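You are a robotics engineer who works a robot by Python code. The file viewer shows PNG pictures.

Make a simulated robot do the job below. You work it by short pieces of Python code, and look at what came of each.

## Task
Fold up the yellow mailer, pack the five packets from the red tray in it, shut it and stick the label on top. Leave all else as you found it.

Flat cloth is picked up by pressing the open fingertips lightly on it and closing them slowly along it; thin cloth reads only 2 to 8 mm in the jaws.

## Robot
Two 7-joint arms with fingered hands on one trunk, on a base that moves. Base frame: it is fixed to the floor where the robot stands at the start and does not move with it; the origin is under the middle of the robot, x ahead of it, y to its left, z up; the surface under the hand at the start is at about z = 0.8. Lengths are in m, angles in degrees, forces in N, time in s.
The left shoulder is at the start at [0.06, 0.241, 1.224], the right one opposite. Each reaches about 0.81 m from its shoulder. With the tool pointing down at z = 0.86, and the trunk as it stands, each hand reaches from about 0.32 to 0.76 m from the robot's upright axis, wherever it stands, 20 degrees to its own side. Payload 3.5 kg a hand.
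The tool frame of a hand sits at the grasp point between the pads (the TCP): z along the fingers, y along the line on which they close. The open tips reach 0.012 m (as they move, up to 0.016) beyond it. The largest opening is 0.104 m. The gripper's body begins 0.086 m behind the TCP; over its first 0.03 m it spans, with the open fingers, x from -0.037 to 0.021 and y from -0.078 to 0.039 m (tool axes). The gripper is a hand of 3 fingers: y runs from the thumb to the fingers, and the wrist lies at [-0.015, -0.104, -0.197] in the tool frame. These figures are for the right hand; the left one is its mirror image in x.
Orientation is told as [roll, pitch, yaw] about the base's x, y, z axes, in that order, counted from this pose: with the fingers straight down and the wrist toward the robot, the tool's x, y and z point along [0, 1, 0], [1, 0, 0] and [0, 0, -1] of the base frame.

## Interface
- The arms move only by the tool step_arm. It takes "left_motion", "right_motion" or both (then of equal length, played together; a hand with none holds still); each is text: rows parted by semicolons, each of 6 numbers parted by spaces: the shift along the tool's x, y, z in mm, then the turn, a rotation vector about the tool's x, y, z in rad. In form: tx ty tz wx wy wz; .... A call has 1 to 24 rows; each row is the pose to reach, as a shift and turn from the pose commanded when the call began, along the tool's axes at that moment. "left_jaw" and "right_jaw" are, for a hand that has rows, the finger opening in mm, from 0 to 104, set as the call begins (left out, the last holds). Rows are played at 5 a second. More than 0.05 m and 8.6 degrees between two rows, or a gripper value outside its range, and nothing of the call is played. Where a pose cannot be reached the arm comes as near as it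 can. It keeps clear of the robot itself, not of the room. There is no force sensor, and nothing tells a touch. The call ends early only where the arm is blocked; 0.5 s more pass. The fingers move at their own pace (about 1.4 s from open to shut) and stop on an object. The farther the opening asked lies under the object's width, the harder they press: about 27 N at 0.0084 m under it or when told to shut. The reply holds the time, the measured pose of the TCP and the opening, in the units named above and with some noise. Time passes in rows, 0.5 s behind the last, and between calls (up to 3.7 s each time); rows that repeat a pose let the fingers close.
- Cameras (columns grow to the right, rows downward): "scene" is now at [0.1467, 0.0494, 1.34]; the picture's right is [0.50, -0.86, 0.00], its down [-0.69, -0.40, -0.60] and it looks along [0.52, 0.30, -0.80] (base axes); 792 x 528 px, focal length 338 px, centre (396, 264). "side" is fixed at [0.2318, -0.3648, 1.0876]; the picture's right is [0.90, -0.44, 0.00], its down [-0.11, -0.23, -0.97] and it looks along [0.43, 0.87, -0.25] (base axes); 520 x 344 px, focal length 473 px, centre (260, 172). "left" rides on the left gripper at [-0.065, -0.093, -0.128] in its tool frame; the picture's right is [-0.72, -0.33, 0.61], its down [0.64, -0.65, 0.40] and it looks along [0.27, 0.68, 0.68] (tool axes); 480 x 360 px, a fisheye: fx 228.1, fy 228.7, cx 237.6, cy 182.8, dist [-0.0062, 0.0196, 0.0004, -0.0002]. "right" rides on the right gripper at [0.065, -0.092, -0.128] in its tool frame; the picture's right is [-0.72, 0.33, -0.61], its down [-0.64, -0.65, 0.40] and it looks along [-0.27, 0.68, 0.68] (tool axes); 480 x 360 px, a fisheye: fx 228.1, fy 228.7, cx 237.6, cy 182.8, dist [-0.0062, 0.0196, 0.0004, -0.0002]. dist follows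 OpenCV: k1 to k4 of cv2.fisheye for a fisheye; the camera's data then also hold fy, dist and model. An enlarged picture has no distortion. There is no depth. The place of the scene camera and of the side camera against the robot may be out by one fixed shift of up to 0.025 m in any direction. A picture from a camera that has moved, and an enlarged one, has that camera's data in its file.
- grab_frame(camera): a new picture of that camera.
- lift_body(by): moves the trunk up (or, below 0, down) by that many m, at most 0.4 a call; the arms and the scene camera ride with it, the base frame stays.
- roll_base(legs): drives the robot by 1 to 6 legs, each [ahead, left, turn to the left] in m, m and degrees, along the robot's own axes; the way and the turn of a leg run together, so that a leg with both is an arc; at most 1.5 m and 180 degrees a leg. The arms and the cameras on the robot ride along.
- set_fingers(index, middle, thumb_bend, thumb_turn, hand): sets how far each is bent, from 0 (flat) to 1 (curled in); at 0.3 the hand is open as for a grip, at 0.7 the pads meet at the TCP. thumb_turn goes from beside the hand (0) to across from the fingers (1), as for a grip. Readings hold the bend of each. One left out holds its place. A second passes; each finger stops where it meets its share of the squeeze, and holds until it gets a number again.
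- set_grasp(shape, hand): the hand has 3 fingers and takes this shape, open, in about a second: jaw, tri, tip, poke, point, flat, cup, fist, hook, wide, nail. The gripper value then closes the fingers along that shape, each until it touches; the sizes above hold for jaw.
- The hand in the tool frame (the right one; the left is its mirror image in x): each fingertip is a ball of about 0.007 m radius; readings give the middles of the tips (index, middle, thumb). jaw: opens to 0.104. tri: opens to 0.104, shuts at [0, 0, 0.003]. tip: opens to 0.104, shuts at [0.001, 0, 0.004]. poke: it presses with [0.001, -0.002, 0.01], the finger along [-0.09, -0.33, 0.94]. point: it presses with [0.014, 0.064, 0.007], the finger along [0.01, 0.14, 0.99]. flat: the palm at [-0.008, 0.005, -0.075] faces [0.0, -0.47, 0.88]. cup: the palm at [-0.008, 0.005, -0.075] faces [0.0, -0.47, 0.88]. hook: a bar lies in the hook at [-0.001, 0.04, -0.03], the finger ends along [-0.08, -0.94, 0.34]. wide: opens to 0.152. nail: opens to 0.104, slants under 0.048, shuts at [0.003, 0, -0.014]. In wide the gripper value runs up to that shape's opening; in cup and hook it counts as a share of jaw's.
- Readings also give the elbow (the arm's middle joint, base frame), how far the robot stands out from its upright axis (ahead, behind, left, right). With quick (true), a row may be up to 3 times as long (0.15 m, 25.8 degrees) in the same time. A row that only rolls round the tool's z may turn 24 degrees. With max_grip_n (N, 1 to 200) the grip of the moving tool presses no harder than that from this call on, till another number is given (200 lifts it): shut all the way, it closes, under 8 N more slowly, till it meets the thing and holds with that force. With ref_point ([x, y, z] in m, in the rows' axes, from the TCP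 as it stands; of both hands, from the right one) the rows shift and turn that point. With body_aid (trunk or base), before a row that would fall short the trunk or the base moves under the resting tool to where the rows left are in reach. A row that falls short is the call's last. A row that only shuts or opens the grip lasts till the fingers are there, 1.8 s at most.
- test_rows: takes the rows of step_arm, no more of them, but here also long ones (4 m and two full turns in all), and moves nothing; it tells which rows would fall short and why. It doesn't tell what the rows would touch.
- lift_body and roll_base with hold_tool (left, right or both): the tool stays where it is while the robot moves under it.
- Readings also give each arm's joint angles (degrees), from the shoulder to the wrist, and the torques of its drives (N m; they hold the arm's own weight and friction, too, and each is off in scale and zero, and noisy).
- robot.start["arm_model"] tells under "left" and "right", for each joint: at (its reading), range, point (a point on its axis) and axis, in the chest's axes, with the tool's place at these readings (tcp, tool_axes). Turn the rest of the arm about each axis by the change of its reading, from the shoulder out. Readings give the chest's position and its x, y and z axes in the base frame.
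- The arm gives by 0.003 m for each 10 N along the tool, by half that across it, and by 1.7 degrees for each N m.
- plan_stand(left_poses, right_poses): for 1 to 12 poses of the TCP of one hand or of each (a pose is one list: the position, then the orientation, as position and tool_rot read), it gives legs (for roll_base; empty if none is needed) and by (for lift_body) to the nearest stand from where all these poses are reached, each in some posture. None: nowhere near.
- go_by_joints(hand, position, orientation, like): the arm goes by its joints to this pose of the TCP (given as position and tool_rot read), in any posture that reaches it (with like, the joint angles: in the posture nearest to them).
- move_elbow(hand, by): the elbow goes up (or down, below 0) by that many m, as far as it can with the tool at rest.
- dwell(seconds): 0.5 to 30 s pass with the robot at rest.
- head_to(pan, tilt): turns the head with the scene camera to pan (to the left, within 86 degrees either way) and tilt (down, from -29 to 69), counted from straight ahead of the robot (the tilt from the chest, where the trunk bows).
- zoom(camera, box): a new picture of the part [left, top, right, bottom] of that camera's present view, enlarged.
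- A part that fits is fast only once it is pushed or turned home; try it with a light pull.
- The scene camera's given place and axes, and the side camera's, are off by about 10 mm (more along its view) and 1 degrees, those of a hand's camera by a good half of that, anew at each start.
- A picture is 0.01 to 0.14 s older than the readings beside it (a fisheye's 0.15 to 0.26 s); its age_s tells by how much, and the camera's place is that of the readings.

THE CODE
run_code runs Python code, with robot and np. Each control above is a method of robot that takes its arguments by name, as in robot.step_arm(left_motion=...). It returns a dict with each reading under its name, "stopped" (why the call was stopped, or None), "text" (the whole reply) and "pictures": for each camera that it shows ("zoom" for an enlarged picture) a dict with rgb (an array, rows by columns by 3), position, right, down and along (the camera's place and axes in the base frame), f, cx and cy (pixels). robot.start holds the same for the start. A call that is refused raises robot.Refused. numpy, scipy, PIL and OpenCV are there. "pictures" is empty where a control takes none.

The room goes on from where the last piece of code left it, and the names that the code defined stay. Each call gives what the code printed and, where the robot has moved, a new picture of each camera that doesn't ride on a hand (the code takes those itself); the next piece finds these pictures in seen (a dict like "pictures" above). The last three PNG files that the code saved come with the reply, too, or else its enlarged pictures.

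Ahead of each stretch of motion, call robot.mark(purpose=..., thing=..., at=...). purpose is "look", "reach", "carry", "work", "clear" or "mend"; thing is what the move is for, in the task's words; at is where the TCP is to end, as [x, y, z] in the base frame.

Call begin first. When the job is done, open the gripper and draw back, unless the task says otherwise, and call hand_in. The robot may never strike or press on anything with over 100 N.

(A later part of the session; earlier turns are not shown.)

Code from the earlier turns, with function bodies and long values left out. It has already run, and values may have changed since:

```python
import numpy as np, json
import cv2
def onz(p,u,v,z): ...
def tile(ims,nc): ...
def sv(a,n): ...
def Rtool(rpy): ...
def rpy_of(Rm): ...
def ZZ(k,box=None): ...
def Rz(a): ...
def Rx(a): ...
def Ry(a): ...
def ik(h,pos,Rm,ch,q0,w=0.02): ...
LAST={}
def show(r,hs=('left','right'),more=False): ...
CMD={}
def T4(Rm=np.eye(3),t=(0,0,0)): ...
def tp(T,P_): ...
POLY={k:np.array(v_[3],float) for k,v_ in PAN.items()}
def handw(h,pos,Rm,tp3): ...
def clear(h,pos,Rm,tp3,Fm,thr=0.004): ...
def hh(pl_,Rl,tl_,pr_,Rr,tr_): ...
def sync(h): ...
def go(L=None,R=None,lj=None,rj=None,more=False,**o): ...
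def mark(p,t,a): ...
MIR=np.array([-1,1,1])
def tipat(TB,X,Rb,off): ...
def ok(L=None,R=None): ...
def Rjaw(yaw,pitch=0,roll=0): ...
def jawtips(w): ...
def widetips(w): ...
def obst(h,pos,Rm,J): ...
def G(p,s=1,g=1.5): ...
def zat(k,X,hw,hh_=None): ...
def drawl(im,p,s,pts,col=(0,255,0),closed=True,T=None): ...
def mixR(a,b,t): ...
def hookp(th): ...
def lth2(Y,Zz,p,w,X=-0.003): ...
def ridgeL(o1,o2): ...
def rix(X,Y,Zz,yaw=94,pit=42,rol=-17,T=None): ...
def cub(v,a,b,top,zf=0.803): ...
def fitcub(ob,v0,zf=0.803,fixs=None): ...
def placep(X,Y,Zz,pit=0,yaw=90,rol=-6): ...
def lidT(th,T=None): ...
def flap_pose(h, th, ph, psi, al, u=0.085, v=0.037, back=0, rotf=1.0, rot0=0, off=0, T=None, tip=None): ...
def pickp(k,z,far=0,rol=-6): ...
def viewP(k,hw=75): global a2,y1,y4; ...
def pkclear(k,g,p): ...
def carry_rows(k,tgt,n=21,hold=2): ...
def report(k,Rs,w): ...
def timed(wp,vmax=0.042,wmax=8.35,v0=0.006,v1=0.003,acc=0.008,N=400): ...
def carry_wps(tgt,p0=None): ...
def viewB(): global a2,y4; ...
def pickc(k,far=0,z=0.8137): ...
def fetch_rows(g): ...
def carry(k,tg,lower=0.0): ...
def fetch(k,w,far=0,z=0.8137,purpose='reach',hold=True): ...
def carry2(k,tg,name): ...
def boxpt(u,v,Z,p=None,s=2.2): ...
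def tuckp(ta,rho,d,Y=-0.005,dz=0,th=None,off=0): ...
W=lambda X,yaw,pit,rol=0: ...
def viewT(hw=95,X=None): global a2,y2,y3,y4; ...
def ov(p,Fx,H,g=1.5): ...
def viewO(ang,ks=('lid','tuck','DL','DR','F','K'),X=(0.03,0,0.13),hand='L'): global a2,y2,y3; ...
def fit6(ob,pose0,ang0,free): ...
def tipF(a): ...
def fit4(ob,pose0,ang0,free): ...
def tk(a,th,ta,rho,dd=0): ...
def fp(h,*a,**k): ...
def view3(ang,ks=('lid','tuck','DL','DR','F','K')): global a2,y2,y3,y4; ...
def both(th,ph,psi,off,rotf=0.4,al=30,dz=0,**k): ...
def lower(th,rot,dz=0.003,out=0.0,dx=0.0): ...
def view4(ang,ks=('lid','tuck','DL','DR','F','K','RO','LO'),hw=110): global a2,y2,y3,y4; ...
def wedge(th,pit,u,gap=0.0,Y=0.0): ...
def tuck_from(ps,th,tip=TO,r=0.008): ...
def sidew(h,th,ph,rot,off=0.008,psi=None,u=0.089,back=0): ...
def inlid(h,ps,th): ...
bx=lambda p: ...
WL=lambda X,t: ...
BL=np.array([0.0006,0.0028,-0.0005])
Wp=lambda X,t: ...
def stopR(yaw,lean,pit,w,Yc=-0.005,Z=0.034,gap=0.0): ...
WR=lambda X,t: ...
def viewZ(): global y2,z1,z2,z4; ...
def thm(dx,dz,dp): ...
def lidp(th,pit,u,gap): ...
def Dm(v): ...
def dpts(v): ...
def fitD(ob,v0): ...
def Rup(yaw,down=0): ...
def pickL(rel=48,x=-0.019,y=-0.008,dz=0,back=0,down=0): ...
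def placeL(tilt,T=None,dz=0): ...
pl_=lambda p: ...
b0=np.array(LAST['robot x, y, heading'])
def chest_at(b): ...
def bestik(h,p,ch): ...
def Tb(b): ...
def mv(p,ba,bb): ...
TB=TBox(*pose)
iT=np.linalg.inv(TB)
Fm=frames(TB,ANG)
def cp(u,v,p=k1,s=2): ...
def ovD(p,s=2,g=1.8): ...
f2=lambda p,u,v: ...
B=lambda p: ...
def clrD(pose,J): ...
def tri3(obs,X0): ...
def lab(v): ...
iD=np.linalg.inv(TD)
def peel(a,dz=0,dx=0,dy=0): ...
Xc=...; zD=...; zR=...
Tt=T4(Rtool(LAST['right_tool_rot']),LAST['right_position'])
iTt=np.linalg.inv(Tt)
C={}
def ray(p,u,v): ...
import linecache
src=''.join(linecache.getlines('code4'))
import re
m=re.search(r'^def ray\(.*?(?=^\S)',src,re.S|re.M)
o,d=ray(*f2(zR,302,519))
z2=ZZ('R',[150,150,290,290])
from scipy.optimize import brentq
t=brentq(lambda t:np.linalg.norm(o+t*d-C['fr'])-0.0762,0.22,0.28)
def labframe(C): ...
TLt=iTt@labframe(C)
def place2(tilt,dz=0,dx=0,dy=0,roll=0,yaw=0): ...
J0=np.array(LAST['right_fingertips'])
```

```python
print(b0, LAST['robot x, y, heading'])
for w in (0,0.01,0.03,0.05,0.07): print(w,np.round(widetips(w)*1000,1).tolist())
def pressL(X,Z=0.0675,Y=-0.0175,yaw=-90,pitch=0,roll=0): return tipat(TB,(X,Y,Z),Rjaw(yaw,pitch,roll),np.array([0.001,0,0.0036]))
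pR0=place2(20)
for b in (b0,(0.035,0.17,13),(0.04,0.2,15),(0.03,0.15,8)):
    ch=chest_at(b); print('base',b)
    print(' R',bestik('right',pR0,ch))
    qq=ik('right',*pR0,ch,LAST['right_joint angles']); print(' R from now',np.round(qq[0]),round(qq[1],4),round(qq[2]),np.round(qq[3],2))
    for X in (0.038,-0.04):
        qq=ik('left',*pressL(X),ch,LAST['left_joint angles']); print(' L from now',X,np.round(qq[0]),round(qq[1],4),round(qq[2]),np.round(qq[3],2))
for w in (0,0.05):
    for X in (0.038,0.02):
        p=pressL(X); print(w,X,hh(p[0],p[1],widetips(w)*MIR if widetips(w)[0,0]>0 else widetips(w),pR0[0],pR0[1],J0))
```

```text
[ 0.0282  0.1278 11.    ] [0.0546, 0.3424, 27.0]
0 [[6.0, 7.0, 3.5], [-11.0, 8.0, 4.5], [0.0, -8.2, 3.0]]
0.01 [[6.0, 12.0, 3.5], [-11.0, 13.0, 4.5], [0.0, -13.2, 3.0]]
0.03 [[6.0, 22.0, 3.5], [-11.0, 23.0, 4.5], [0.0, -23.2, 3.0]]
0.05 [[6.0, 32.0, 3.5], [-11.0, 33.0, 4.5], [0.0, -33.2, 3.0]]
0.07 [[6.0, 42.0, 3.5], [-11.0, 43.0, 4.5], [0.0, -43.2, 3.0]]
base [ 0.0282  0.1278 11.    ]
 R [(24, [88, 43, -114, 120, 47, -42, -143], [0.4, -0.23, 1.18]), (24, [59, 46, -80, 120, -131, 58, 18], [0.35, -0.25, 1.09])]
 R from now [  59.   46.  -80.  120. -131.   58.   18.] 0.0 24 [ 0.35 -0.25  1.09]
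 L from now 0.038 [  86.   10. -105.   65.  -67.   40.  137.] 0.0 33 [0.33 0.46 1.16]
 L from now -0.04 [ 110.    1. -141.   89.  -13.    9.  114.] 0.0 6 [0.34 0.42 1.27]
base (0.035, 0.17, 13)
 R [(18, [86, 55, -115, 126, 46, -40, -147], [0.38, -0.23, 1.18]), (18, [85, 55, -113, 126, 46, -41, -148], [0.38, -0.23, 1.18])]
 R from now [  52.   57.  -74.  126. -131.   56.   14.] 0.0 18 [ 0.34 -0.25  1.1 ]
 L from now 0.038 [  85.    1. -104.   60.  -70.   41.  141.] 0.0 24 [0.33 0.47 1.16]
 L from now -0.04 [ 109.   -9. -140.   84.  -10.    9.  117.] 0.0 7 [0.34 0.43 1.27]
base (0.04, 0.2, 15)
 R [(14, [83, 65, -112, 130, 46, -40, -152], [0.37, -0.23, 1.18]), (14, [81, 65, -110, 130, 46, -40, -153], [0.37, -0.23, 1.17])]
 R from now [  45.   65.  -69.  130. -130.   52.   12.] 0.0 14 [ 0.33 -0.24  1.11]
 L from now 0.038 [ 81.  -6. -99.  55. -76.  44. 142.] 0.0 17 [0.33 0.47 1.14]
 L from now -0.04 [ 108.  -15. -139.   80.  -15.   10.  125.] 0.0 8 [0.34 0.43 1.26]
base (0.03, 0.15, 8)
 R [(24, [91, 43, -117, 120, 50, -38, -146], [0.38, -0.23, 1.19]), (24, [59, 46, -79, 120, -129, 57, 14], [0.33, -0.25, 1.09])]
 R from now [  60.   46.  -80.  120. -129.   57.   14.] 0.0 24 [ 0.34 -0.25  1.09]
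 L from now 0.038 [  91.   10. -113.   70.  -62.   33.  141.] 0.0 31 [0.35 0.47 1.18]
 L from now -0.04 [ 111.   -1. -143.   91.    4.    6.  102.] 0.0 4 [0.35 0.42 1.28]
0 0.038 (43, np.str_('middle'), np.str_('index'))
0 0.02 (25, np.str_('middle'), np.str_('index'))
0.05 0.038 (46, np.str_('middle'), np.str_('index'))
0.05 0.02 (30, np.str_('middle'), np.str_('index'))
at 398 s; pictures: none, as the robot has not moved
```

```python
print([ (j['range']) for j in robot.start['arm_model']['left']['joints']] if 'joints' in robot.start['arm_model']['left'] else robot.start['arm_model']['left'])
for b in (b0,(0.0,0.12,11),(0.0,0.13,16),(0.01,0.12,20),(-0.01,0.10,15)):
    ch=chest_at(b); qq=ik('right',*pR0,ch,LAST['right_joint angles']); print('base',b,' R',np.round(qq[0]),round(qq[1],4),round(qq[2]))
    for yaw in (-90,-45,0):
        q=LAST['left_joint angles']; s=''
        for X in (0.038,0,-0.04):
            qq=ik('left',*pressL(X,yaw=yaw),ch,q); q=qq[0]; s+=f' {np.round(qq[0]).astype(int).tolist()} e{qq[1]:.3f} m{qq[2]:.0f}'
        print('   ',yaw,s)
```

```text
{'at': [-24.53, 44.75, 47.12, 143.81, 59.4, -87.56, 15.15], 'range': [[-66.0, 170.0], [-23.0, 147.0], [-147.0, 147.0], [2.0, 144.0], [-164.0, 164.0], [-115.0, 115.0], [-172.0, 172.0]], 'point': [[0.02, 0.1735, 0.0], [0.02, 0.2405, 0.0], [-0.0067, 0.3042, -0.0585], [-0.045, 0.4678, -0.1895], [0.0344, 0.4686, -0.1398], [0.1725, 0.4192, -0.0202], [0.2103, 0.4191, -0.0602]], 'axis': [[0.0, -1.0, 0.0], [0.9098, 0.0, -0.4151], [0.2948, -0.704, 0.6461], [0.4678, -0.4832, -0.74], [-0.7299, 0.261, -0.6318], [-0.1909, -0.9653, -0.1782], [-0.6868, 0.0017, 0.7268]], 'slides': [False, False, False, False, False, False, False], 'tcp': [0.2982, 0.4037, -0.2046], 'tool_axes': [[0.001, 1.0, -0.0013], [0.9938, -0.0009,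 0.1111], [0.1111, -0.0014, -0.9938]]}
base [ 0.0282  0.1278 11.    ]  R [  59.   46.  -80.  120. -131.   58.   18.] 0.0 24
    -90  [86, 10, -105, 65, -67, 40, 137] e0.000 m33 [77, 15, -92, 78, -90, 46, 152] e0.000 m20 [51, 11, -58, 89, -120, 71, 153] e0.000 m19
    -45  [68, 13, -81, 86, 41, -58, 36] e0.000 m36 [62, 15, -78, 95, 35, -65, 39] e0.000 m38 [60, 16, -79, 103, 30, -70, 45] e0.000 m39
    0  [70, 2, -87, 82, 27, -85, 87] e0.000 m25 [70, 3, -90, 90, 26, -90, 92] e0.000 m25 [71, 3, -94, 97, 28, -94, 99] e0.000 m21
base (0.0, 0.12, 11)  R [  63.   44.  -82.  114. -127.   55.   15.] 0.0 30
    -90  [81, 6, -95, 53, -70, 48, 130] e0.000 m29 [78, 12, -90, 69, -84, 48, 143] e0.000 m29 [62, 13, -70, 81, -108, 61, 152] e0.000 m20
    -45  [69, 11, -80, 78, 45, -55, 30] e0.000 m34 [64, 13, -76, 88, 38, -62, 34] e0.000 m36 [61, 15, -77, 97, 33, -66, 40] e0.000 m38
    0  [71, 1, -85, 75, 27, -81, 82] e0.000 m24 [69, 3, -87, 84, 26, -86, 87] e0.000 m26 [70, 3, -91, 92, 27, -91, 94] e0.000 m24
base (0.0, 0.13, 16)  R [  58.   52.  -78.  119. -129.   55.   17.] 0.0 25
    -90  [79, -7, -89, 38, -72, 54, 123] e0.000 m16 [77, 1, -89, 59, -83, 51, 138] e0.000 m24 [70, 6, -80, 73, -99, 55, 149] e0.000 m23
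    -45  [70, 2, -80, 69, 47, -54, 25] e0.000 m25 [65, 5, -78, 80, 40, -60, 31] e0.000 m28 [63, 7, -79, 90, 35, -65, 37] e0.000 m30
    0  [70, -8, -85, 65, 26, -77, 78] e0.000 m15 [68, -6, -86, 76, 25, -84, 83] e0.000 m17 [68, -4, -89, 85, 25, -89, 89] e0.000 m19
base (0.01, 0.12, 20)  R [  53.   56.  -74.  124. -133.   56.   21.] 0.0 20
    -90  [78, -12, -88, 33, -73, 56, 119] e0.000 m11 [76, -2, -88, 56, -82, 52, 134] e0.000 m21 [72, 3, -84, 71, -96, 54, 147] e0.000 m25
    -45  [70, -1, -81, 67, 49, -53, 22] e0.000 m22 [65, 2, -79, 79, 41, -59, 28] e0.000 m25 [63, 5, -80, 89, 36, -64, 35] e0.000 m28
    0  [69, -11, -85, 64, 26, -76, 76] e0.000 m12 [68, -8, -86, 75, 24, -83, 81] e0.000 m15 [67, -6, -89, 85, 23, -89, 86] e0.000 m17
base (-0.01, 0.1, 15)  R [  63.   45.  -82.  114. -128.   55.   18.] 0.0 30
    -90  [79, -3, -88, 37, -70, 56, 119] e0.000 m20 [77, 5, -88, 58, -80, 52, 134] e0.000 m28 [73, 11, -85, 73, -92, 52, 146] e0.000 m26
    -45  [70, 6, -79, 70, 50, -52, 22] e0.000 m29 [65, 9, -76, 81, 42, -59, 27] e0.000 m32 [62, 12, -77, 92, 37, -63, 34] e0.000 m35
    0  [71, -3, -84, 68, 27, -76, 76] e0.000 m20 [69, 0, -85, 79, 25, -83, 81] e0.000 m23 [69, 2, -88, 88, 25, -88, 88] e0.000 m25
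at 398 s; pictures: none, as the robot has not moved
```

```python
bnow=LAST['robot x, y, heading']; b1=(0.015,0.122,11.0)
th=np.radians(b1[2]-bnow[2]); dv=(Rz(-(b1[2]+bnow[2])/2)@np.array([b1[0]-bnow[0],b1[1]-bnow[1],0]))/(np.sin(th/2)/(th/2))
leg=[round(float(dv[0]),4),round(float(dv[1]),4),round(b1[2]-bnow[2],2)]; print(bnow,leg)
endR=mv(CMD['right'],bnow,b1); print(endR[0])
mark('carry','label',endR[0]); r=robot.roll_base(legs=[leg]); show(r,more=True); print(r['stopped'],r['robot x, y, heading']); sync('left'); sync('right')
zR=ZZ('R',[150,150,290,290]); sv(G(zR,2,1.6),'a.png'); sv(G(ZZ('sc'),2,1.3),'b.png')
```

```text
[0.0546, 0.3424, 27.0] [-0.1096, -0.1961, -16.0]
[0.65362455 0.27487471 0.9528806 ]
t 400.6 stopped: None
left: p[0.3264, 0.3201, 0.9139] r[0.2, -20.2, -44.6] w0.0693 b[0.43, 0.43, 0.44, 0.99] q[93.4, 69.3, -129.3, 138.9, -8.8, -21.1, 74.9] dev mm [  26.4 -297.3   -0.7] deg [  0.2  -0.1 -15.9]
   tips(tool) [[-0.0057, 0.0429, 0.0041], [0.0109, 0.0422, 0.0038], [-0.0002, -0.0438, 0.0031]] tau [5.63, 0.4, 3.96, 2.73, -0.2, 0.26, 0.0] elbow [0.1031, 0.662, 1.1976]
right: p[0.6522, 0.2748, 0.9519] r[-42.8, 73.7, -165.8] w0.0001 b[0.7, 0.71, 0.7, 1.0] q[89.6, 15.2, -104.5, 66.9, -83.5, 30.5, 7.4] dev mm [  25.9 -390.6   -1. ] deg [  0.   -0.1 -16.3]
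   tips(tool) [[0.0054, 0.0041, 0.0037], [-0.0093, 0.0016, 0.0038], [0.0002, -0.0058, 0.0015]] tau [17.42, 0.06, 4.94, 0.01, -0.15, -0.71, 0.18] elbow [0.4258, -0.0984, 1.1802]
None [0.0179, 0.1217, 10.8]
at 401 s; pictures: scene, side, a.png, b.png
```

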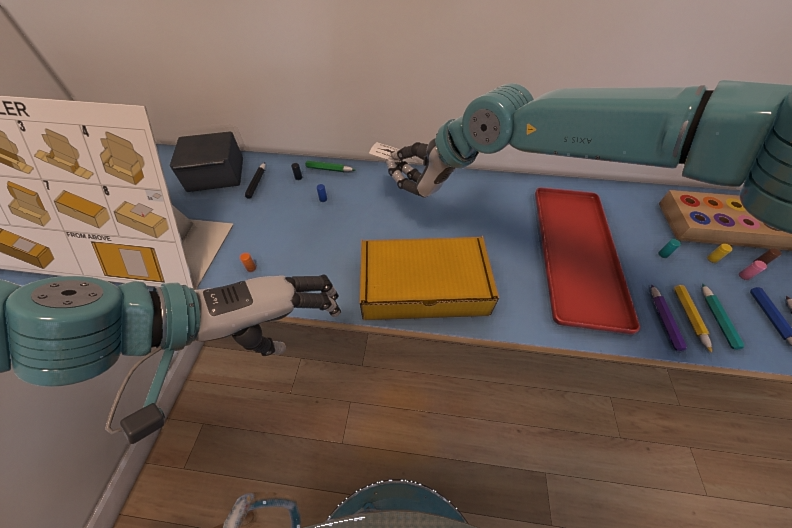

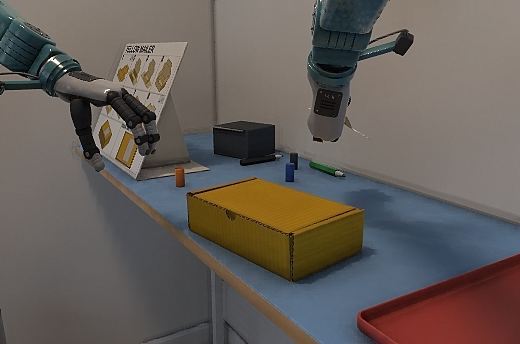

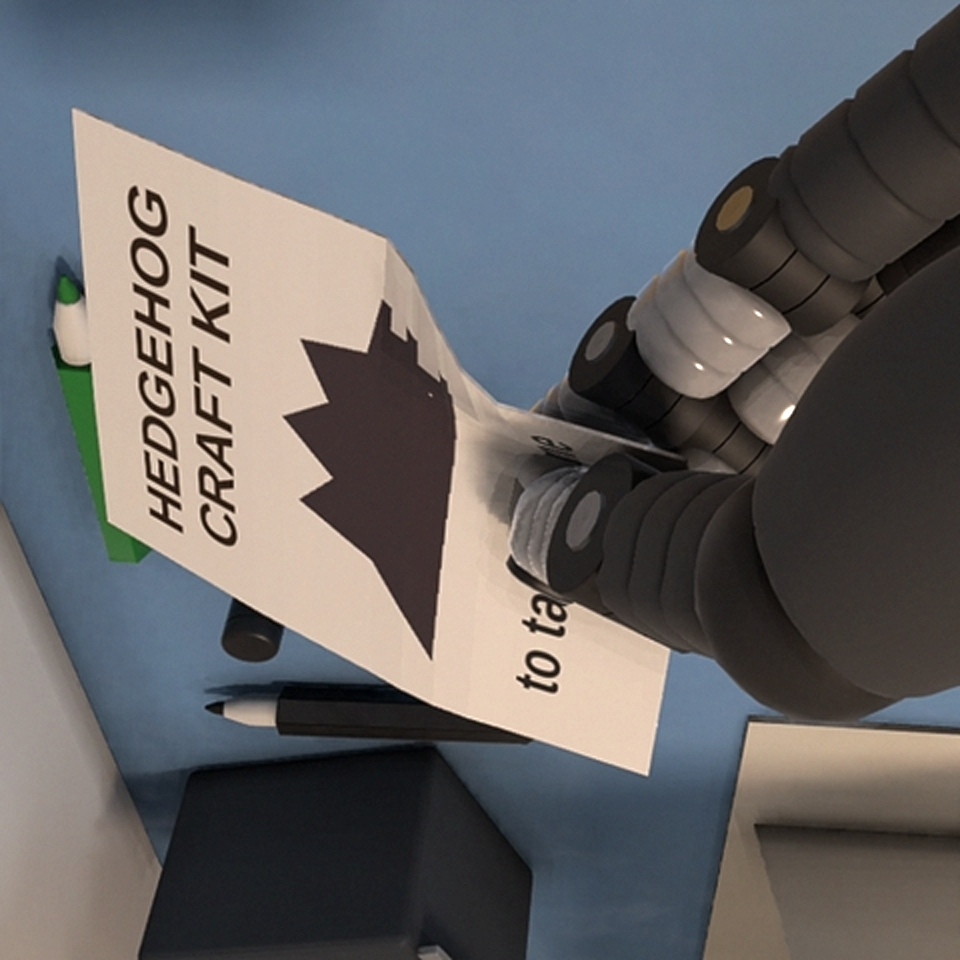

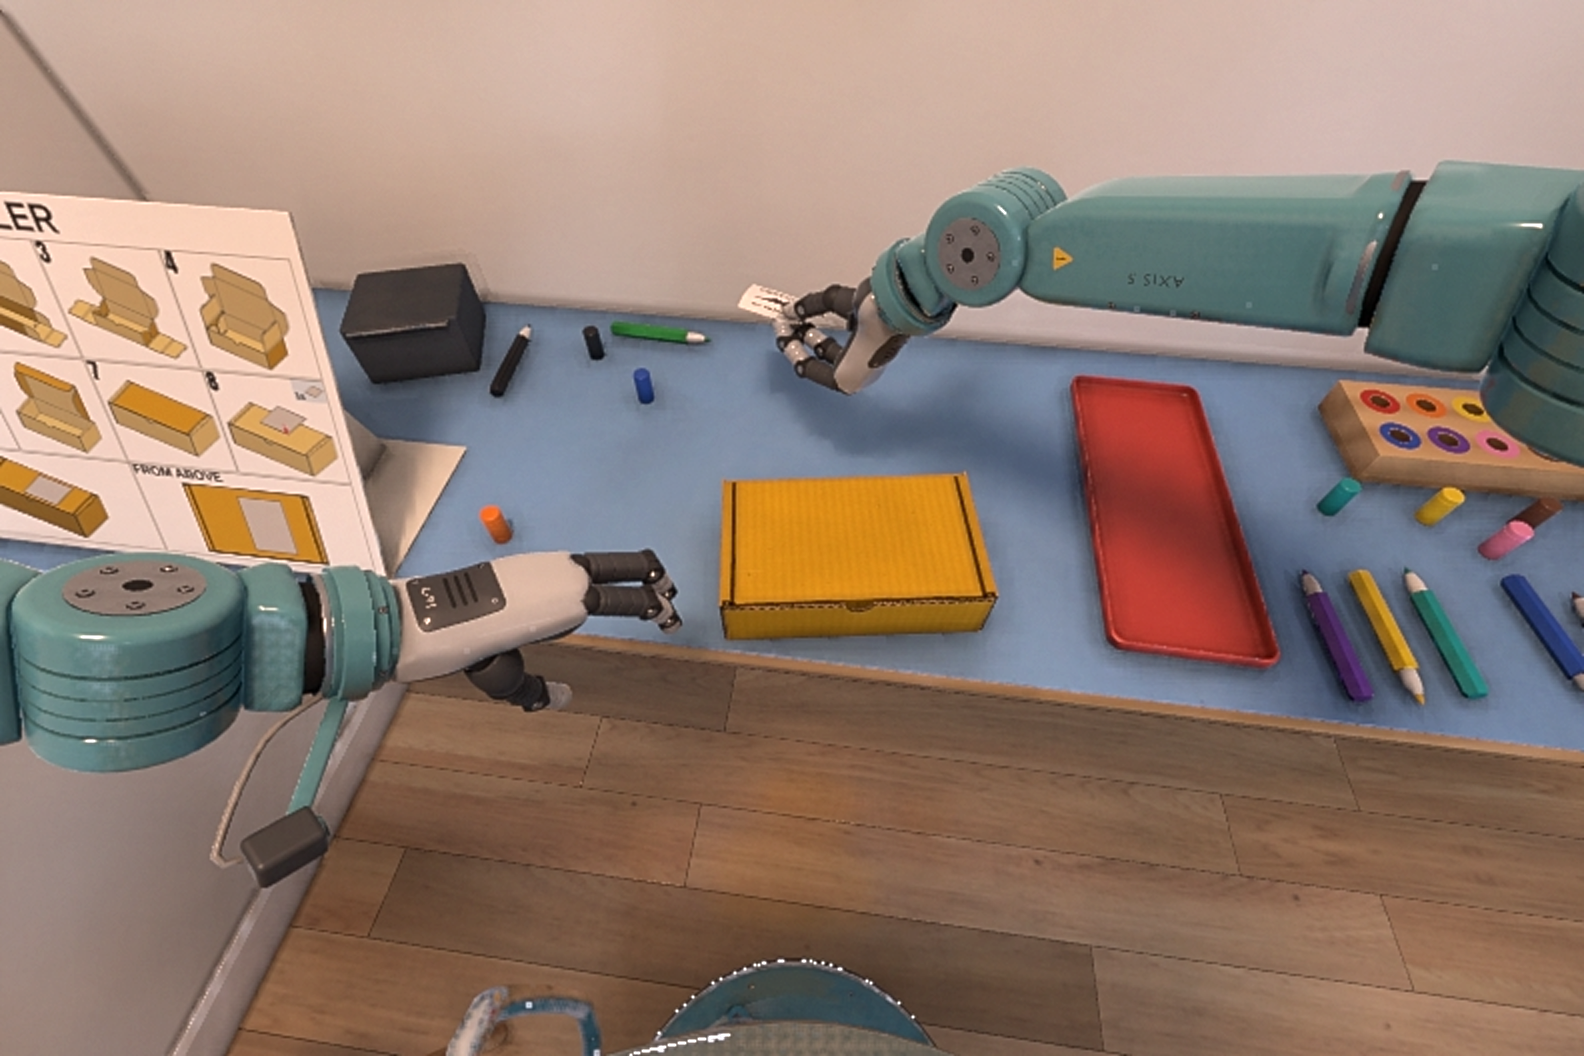

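```python
Tt=T4(Rtool(LAST['right_tool_rot']),LAST['right_position']); iTt=np.linalg.inv(Tt)
LC=np.array([(0,.0381,0),(0,-.0381,0),(-.1016,-.0381,0),(-.1016,.0381,0)])
def ovL(p,s=2,g=1.6,box=True):
    im=G(p,s,g); Tt=T4(Rtool(LAST['right_tool_rot']),LAST['right_position']); drawl(im,p,s,LC,(0,255,0),True,Tt@TLt); return im
Xc=tp(Tt@TLt,(-0.05,0,0))
zR=zat('R',Xc,75); zS=zat('sc',Xc,35); zD=zat('sd',Xc,45); zL=zat('L',Xc,45)
sv(tile([cv2.resize(ovL(zR),(960,960)),cv2.resize(ovL(zL),(960,960))],2),'a.png')
sv(tile([ovL(zS,1,1.3),ovL(zD,1.5,1.8)] if False else [ovL(zS,2,1.3)],1),'b.png')
zB=zat('sc',tp(TB,(0,0,0.04)),85,57); im=G(zB,2,1.3)
for k in ('lid','F','RS','LS'):
    if k in Fm: drawl(im,zB,2,np.c_[POLY[k],np.zeros(len(POLY[k]))],(0,0,255),True,Fm[k])
sv(im,'c.png')
```

```text
at 401 s; pictures: a.png, b.png, c.png
```

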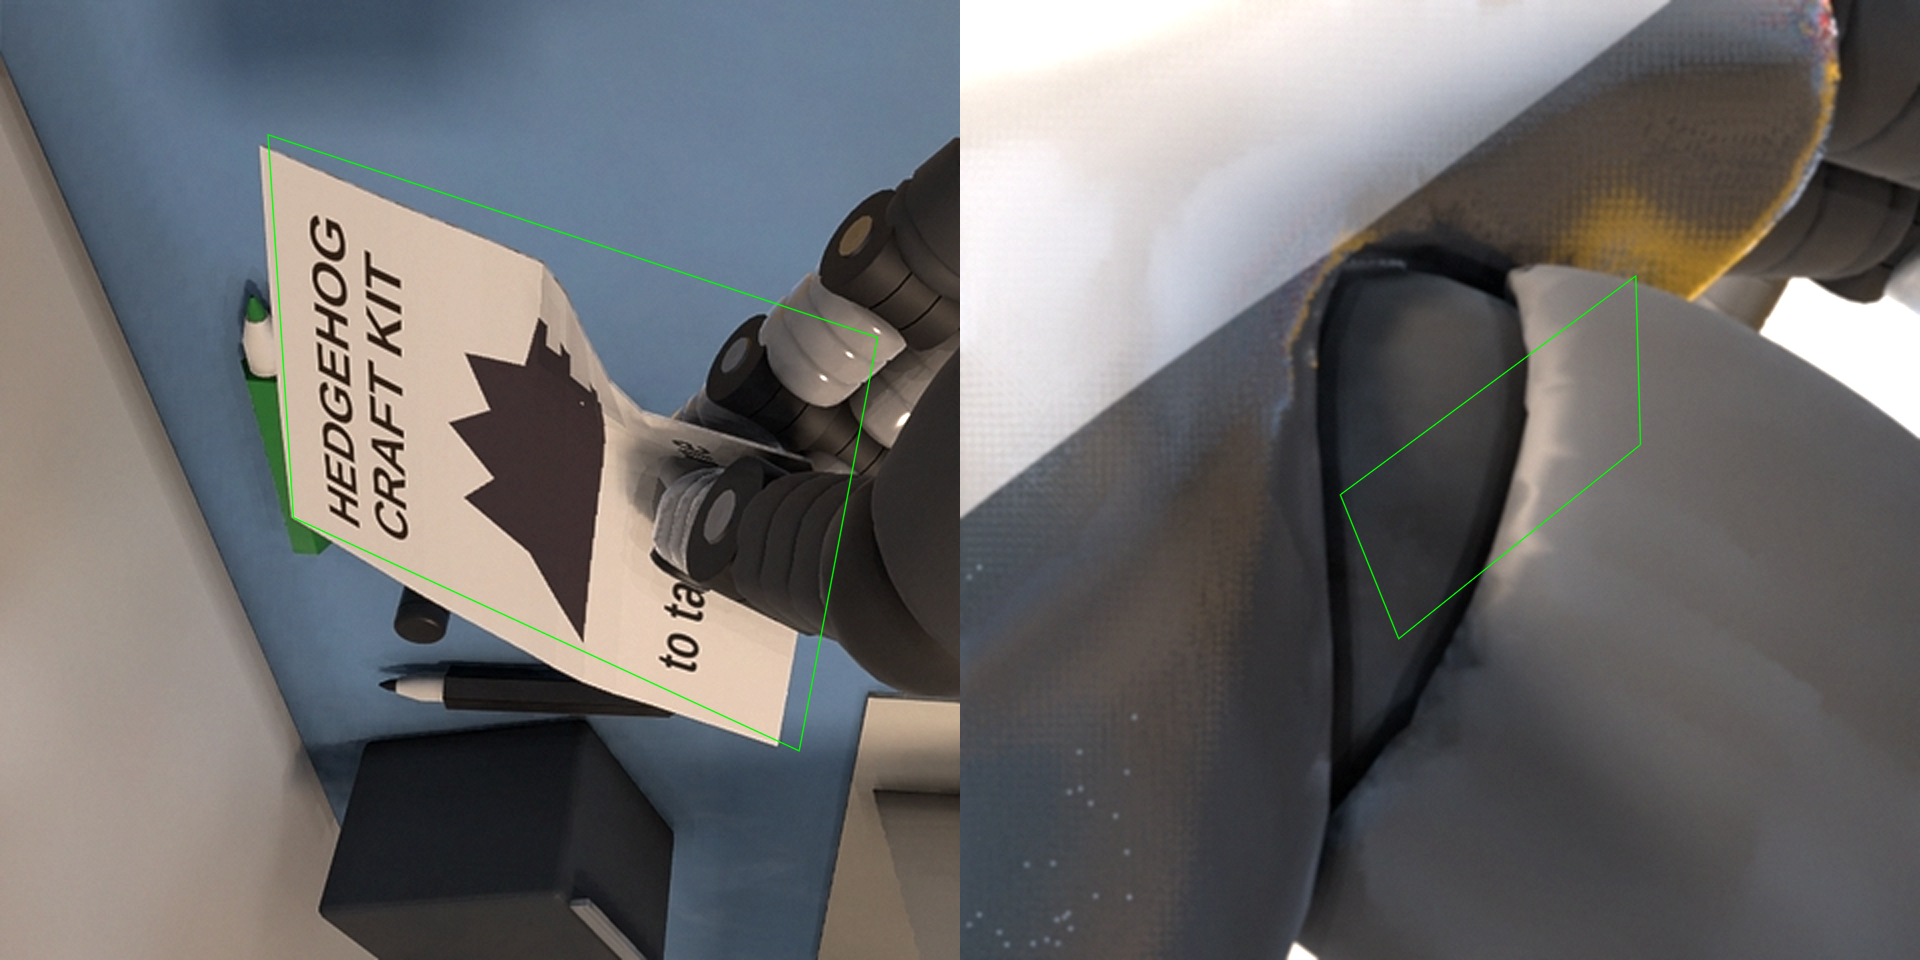

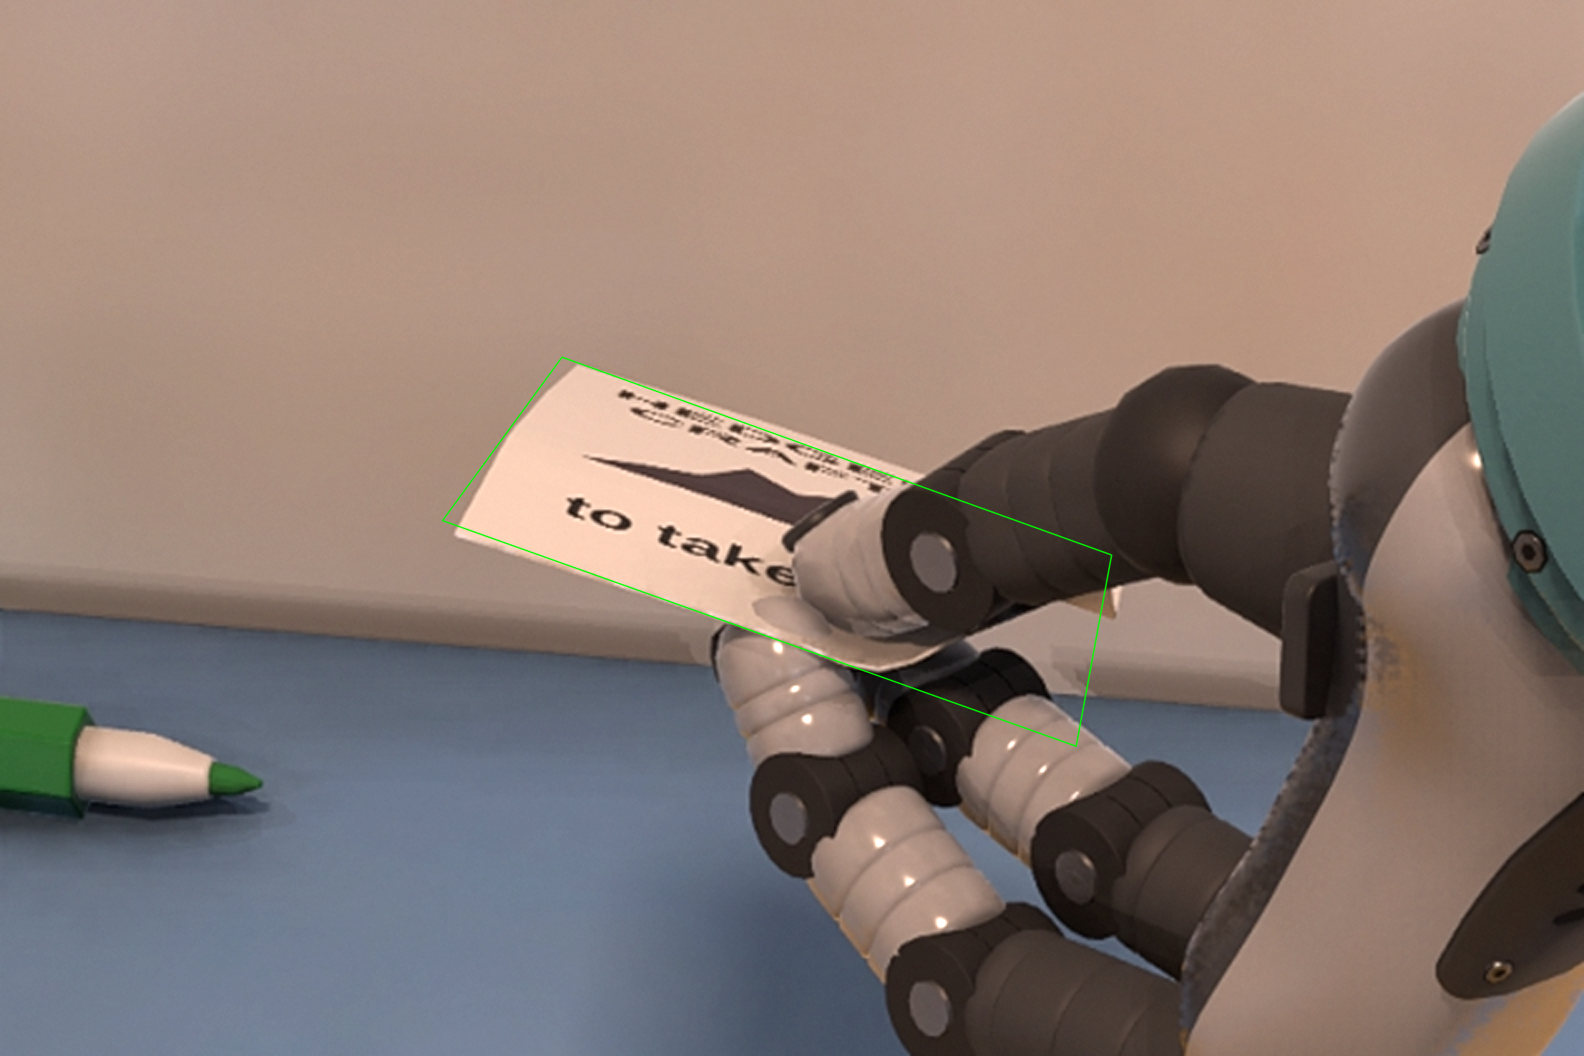

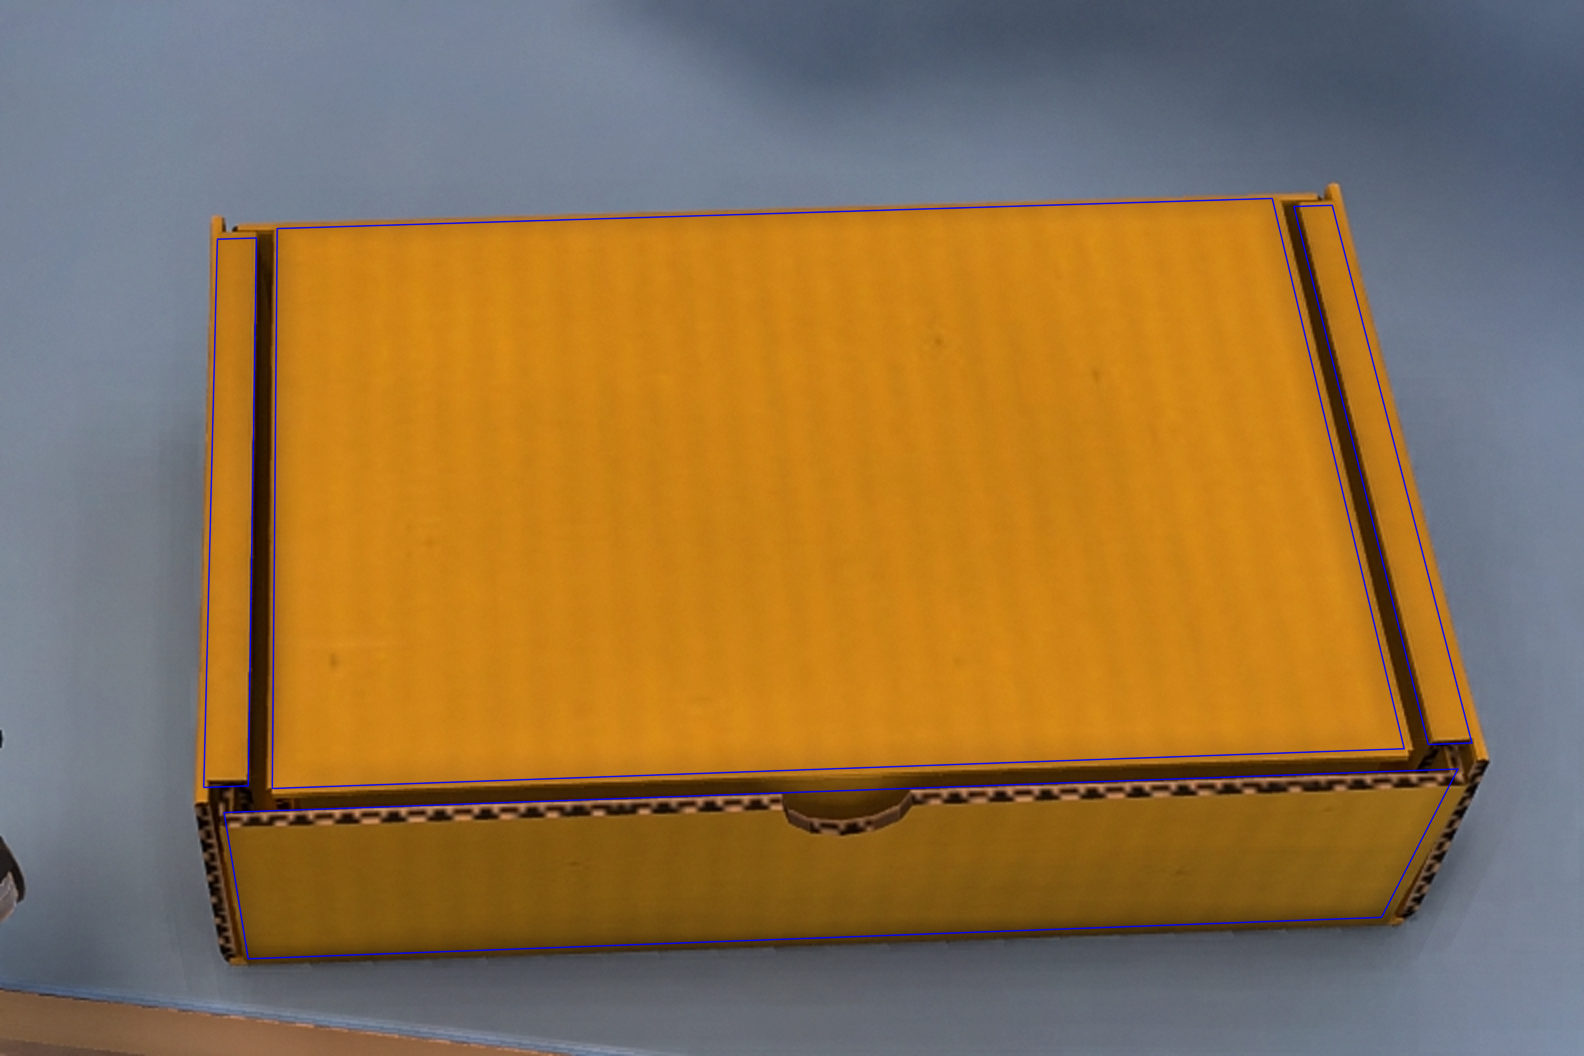

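```python
BLf=lambda p:(p[0]+BL,p[1])
def resample(wp,n):
    # same easing as timed, but with n rows
    lo,hi=0.001,0.05
    for a in np.linspace(0.012,0.001,60):
        r=timed(wp,acc=a)
        if len(r)>=n: return r[:n] if len(r)==n else None
    return None
hR=B(place2(20,dz=0.012)); mR=mixR(CMD['right'][1],hR[1],0.65) if 'mixR' in globals() else None
wpR=[CMD['right'],(CMD['right'][0]*0.35+hR[0]*0.65+[0,0,0.012],mixR(CMD['right'][1],hR[1],0.7)),hR]
hL=BLf(pressL(0.034,Z=0.112,Y=0.045))
wpL=[CMD['left'],(CMD['left'][0]*0.45+hL[0]*0.55+[0,0,0.012],mixR(CMD['left'][1],hL[1],0.6)),hL]
Rr=timed(wpR); Lr=timed(wpL); print(len(Rr),len(Lr))
n=max(len(Rr),len(Lr)); 
if len(Rr)<n: Rr=resample(wpR,n)
if len(Lr)<n: Lr=resample(wpL,n)
print(ok(Lr,Rr))
for a,b in zip(Lr,Rr):
    lab=tp(iT@T4(b[1],b[0])@TLt,LC)
    print(np.round(tp(iT,a[0])*1000),np.round(tp(iT,b[0])*1000),'labZ',np.round(lab[:,2].min()*1000),hh(a[0],a[1],widetips(0.02),b[0],b[1],J0),clear('left',a[0],a[1],widetips(0.03),Fm,0.02),clear('right',b[0],b[1],J0,Fm,0.02),obst('left',a[0],a[1],widetips(0.03)))
```

```text
11 11
True
[-128.  170.  115.] [162.  39. 151.] labZ 109.0 (218, np.str_('middle1'), np.str_('palm')) [] [] {'orange cap': 228, 'blue cap': 338, 'card': 245}
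[-117.  162.  118.] [149.  35. 151.] labZ 110.0 (199, np.str_('middle1'), np.str_('palm')) [] [] {'orange cap': 225, 'blue cap': 331, 'card': 240}
[-101.  150.  121.] [129.  28. 149.] labZ 109.0 (171, np.str_('middle1'), np.str_('palm')) [] [] {'orange cap': 220, 'blue cap': 319, 'card': 230}
[-80. 134. 124.] [103.  19. 146.] labZ 108.0 (137, np.str_('middle1'), np.str_('palm')) [] [] {'orange cap': 217, 'blue cap': 305, 'card': 215}
[-53. 113. 126.] [ 70.   7. 140.] labZ 104.0 (101, np.str_('middle1'), np.str_('middle')) [] [] {'orange cap': 217, 'blue cap': 289, 'card': 200}
[-27.  94. 126.] [ 39.  -3. 134.] labZ 99.0 (59, np.str_('middle1'), np.str_('middle')) [] [] {'orange cap': 222, 'blue cap': 275, 'card': 194}
[ -6.  78. 124.] [ 14. -12. 127.] labZ 93.0 (39, np.str_('middle'), np.str_('middle')) [] [] {'orange cap': 228, 'blue cap': 259, 'card': 194}
[ 11.  65. 121.] [ -5. -19. 119.] labZ 86.0 (42, np.str_('index'), np.str_('middle')) [] [] {'orange cap': 235, 'blue cap': 248, 'card': 198}
[ 23.  56. 118.] [-19. -23. 112.] labZ 80.0 (48, np.str_('index'), np.str_('thumb')) [] [] {'orange cap': 241, 'blue cap': 241, 'card': 203}
[ 31.  50. 116.] [-28. -26. 108.] labZ 76.0 (56, np.str_('index'), np.str_('thumb')) [] [] {'orange cap': 245, 'blue cap': 236, 'card': 208}
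[ 34.  48. 115.] [-32. -28. 106.] labZ 74.0 (60, np.str_('index'), np.str_('thumb')) [] [] {'orange cap': 246, 'blue cap': 235, 'card': 210}
at 401 s; pictures: scene, side
```

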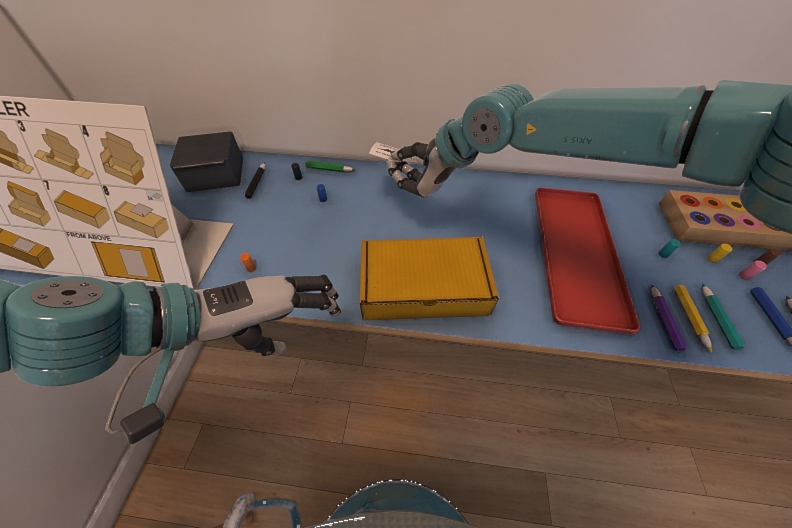

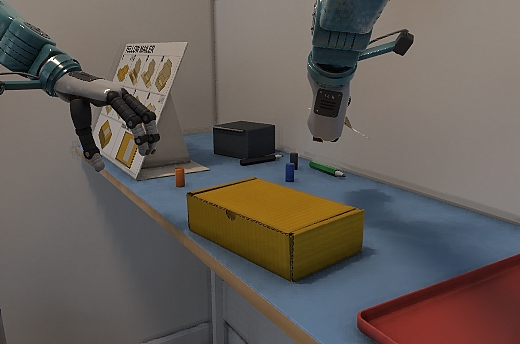

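```python
hL=BLf(pressL(0.034,Z=0.108,Y=0.068))
wpL=[CMD['left'],(CMD['left'][0]*0.45+hL[0]*0.55+TB[:3,:3]@[0,0.018,0.008],mixR(CMD['left'][1],hL[1],0.6)),hL]
Lr=timed(wpL); n=len(Rr)
if len(Lr)<n: Lr=resample(wpL,n)
print(len(Lr),n)
gx,gy=np.meshgrid(np.linspace(-.1016,0,9),np.linspace(-.0381,.0381,7)); LG=np.c_[gx.ravel(),gy.ravel(),0*gx.ravel()]
dm=[]
for a,b in zip(Lr,Rr):
    Pw,rad,nm=handw('left',a[0],a[1],widetips(0.02)); lab=tp(T4(b[1],b[0])@TLt,LG); dm.append(round(1000*(np.linalg.norm(Pw[:,None]-lab[None],axis=-1)-rad[:,None]).min()))
print(dm)
if len(Lr)==n and min(dm)>15 and ok(Lr,Rr):
    mark('carry','label',place2(20)[0]); r=go(Lr,Rr,lj=5,more=True)
    Xc=tp(TB,(0,-0.0175,0.08))
    zR=zat('R',Xc,85); zS=zat('sc',Xc,66,44); zD=zat('sd',Xc,90,60); zL=zat('L',Xc,70)
    tg=lambda im,p,s:(drawl(im,p,s,LC+[0.049,-0.0175,0.0605],(255,0,0),True,TB),im)[1]
    sv(tile([tg(ovL(zR),zR,2),tg(ovL(zL),zL,2)],2),'a.png'); sv(tg(ovL(zS,2,1.3),zS,2),'b.png'); sv(tg(ovL(zD,2,1.8),zD,2),'c.png')
```

```text
11 11
[261, 236, 198, 149, 92, 43, 29, 31, 31, 31, 32]
t 403.9 stopped: None
left: p[0.5174, 0.2656, 0.9115] r[-0.3, -0.3, -74.1] w0.0061 b[0.68, 0.68, 0.68, 1.0] q[112.5, 13.2, -142.6, 78.8, -4.4, 29.0, 97.5] dev mm [ 2.1 -0.5 -0.1] deg [-0.4  0.2  0.1]
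   tips(tool) [[-0.0059, 0.0104, 0.0041], [0.0115, 0.0104, 0.0036], [-0.0009, -0.01, 0.0027]] tau [13.77, 0.41, 4.12, -1.79, 0.33, 0.02, -0.03] elbow [0.3088, 0.4779, 1.2811]
right: p[0.4792, 0.1548, 0.9072] r[2.3, 68.5, -109.4] w0.0001 b[0.71, 0.71, 0.7, 1.0] q[96.0, 39.1, -119.5, 118.5, -128.3, 37.9, 40.0] dev mm [0.4 1.3 0.9] deg [ 0.2  0.1 -0. ]
   tips(tool) [[0.0052, 0.0018, 0.004], [-0.0134, 0.0029, 0.0046], [-0.0013, -0.0074, 0.003]] tau [13.22, 0.33, 5.0, 0.85, -0.24, -0.29, 0.09] elbow [0.4012, -0.2227, 1.204]
at 404 s; pictures: scene, side, a.png, b.png, c.png
```

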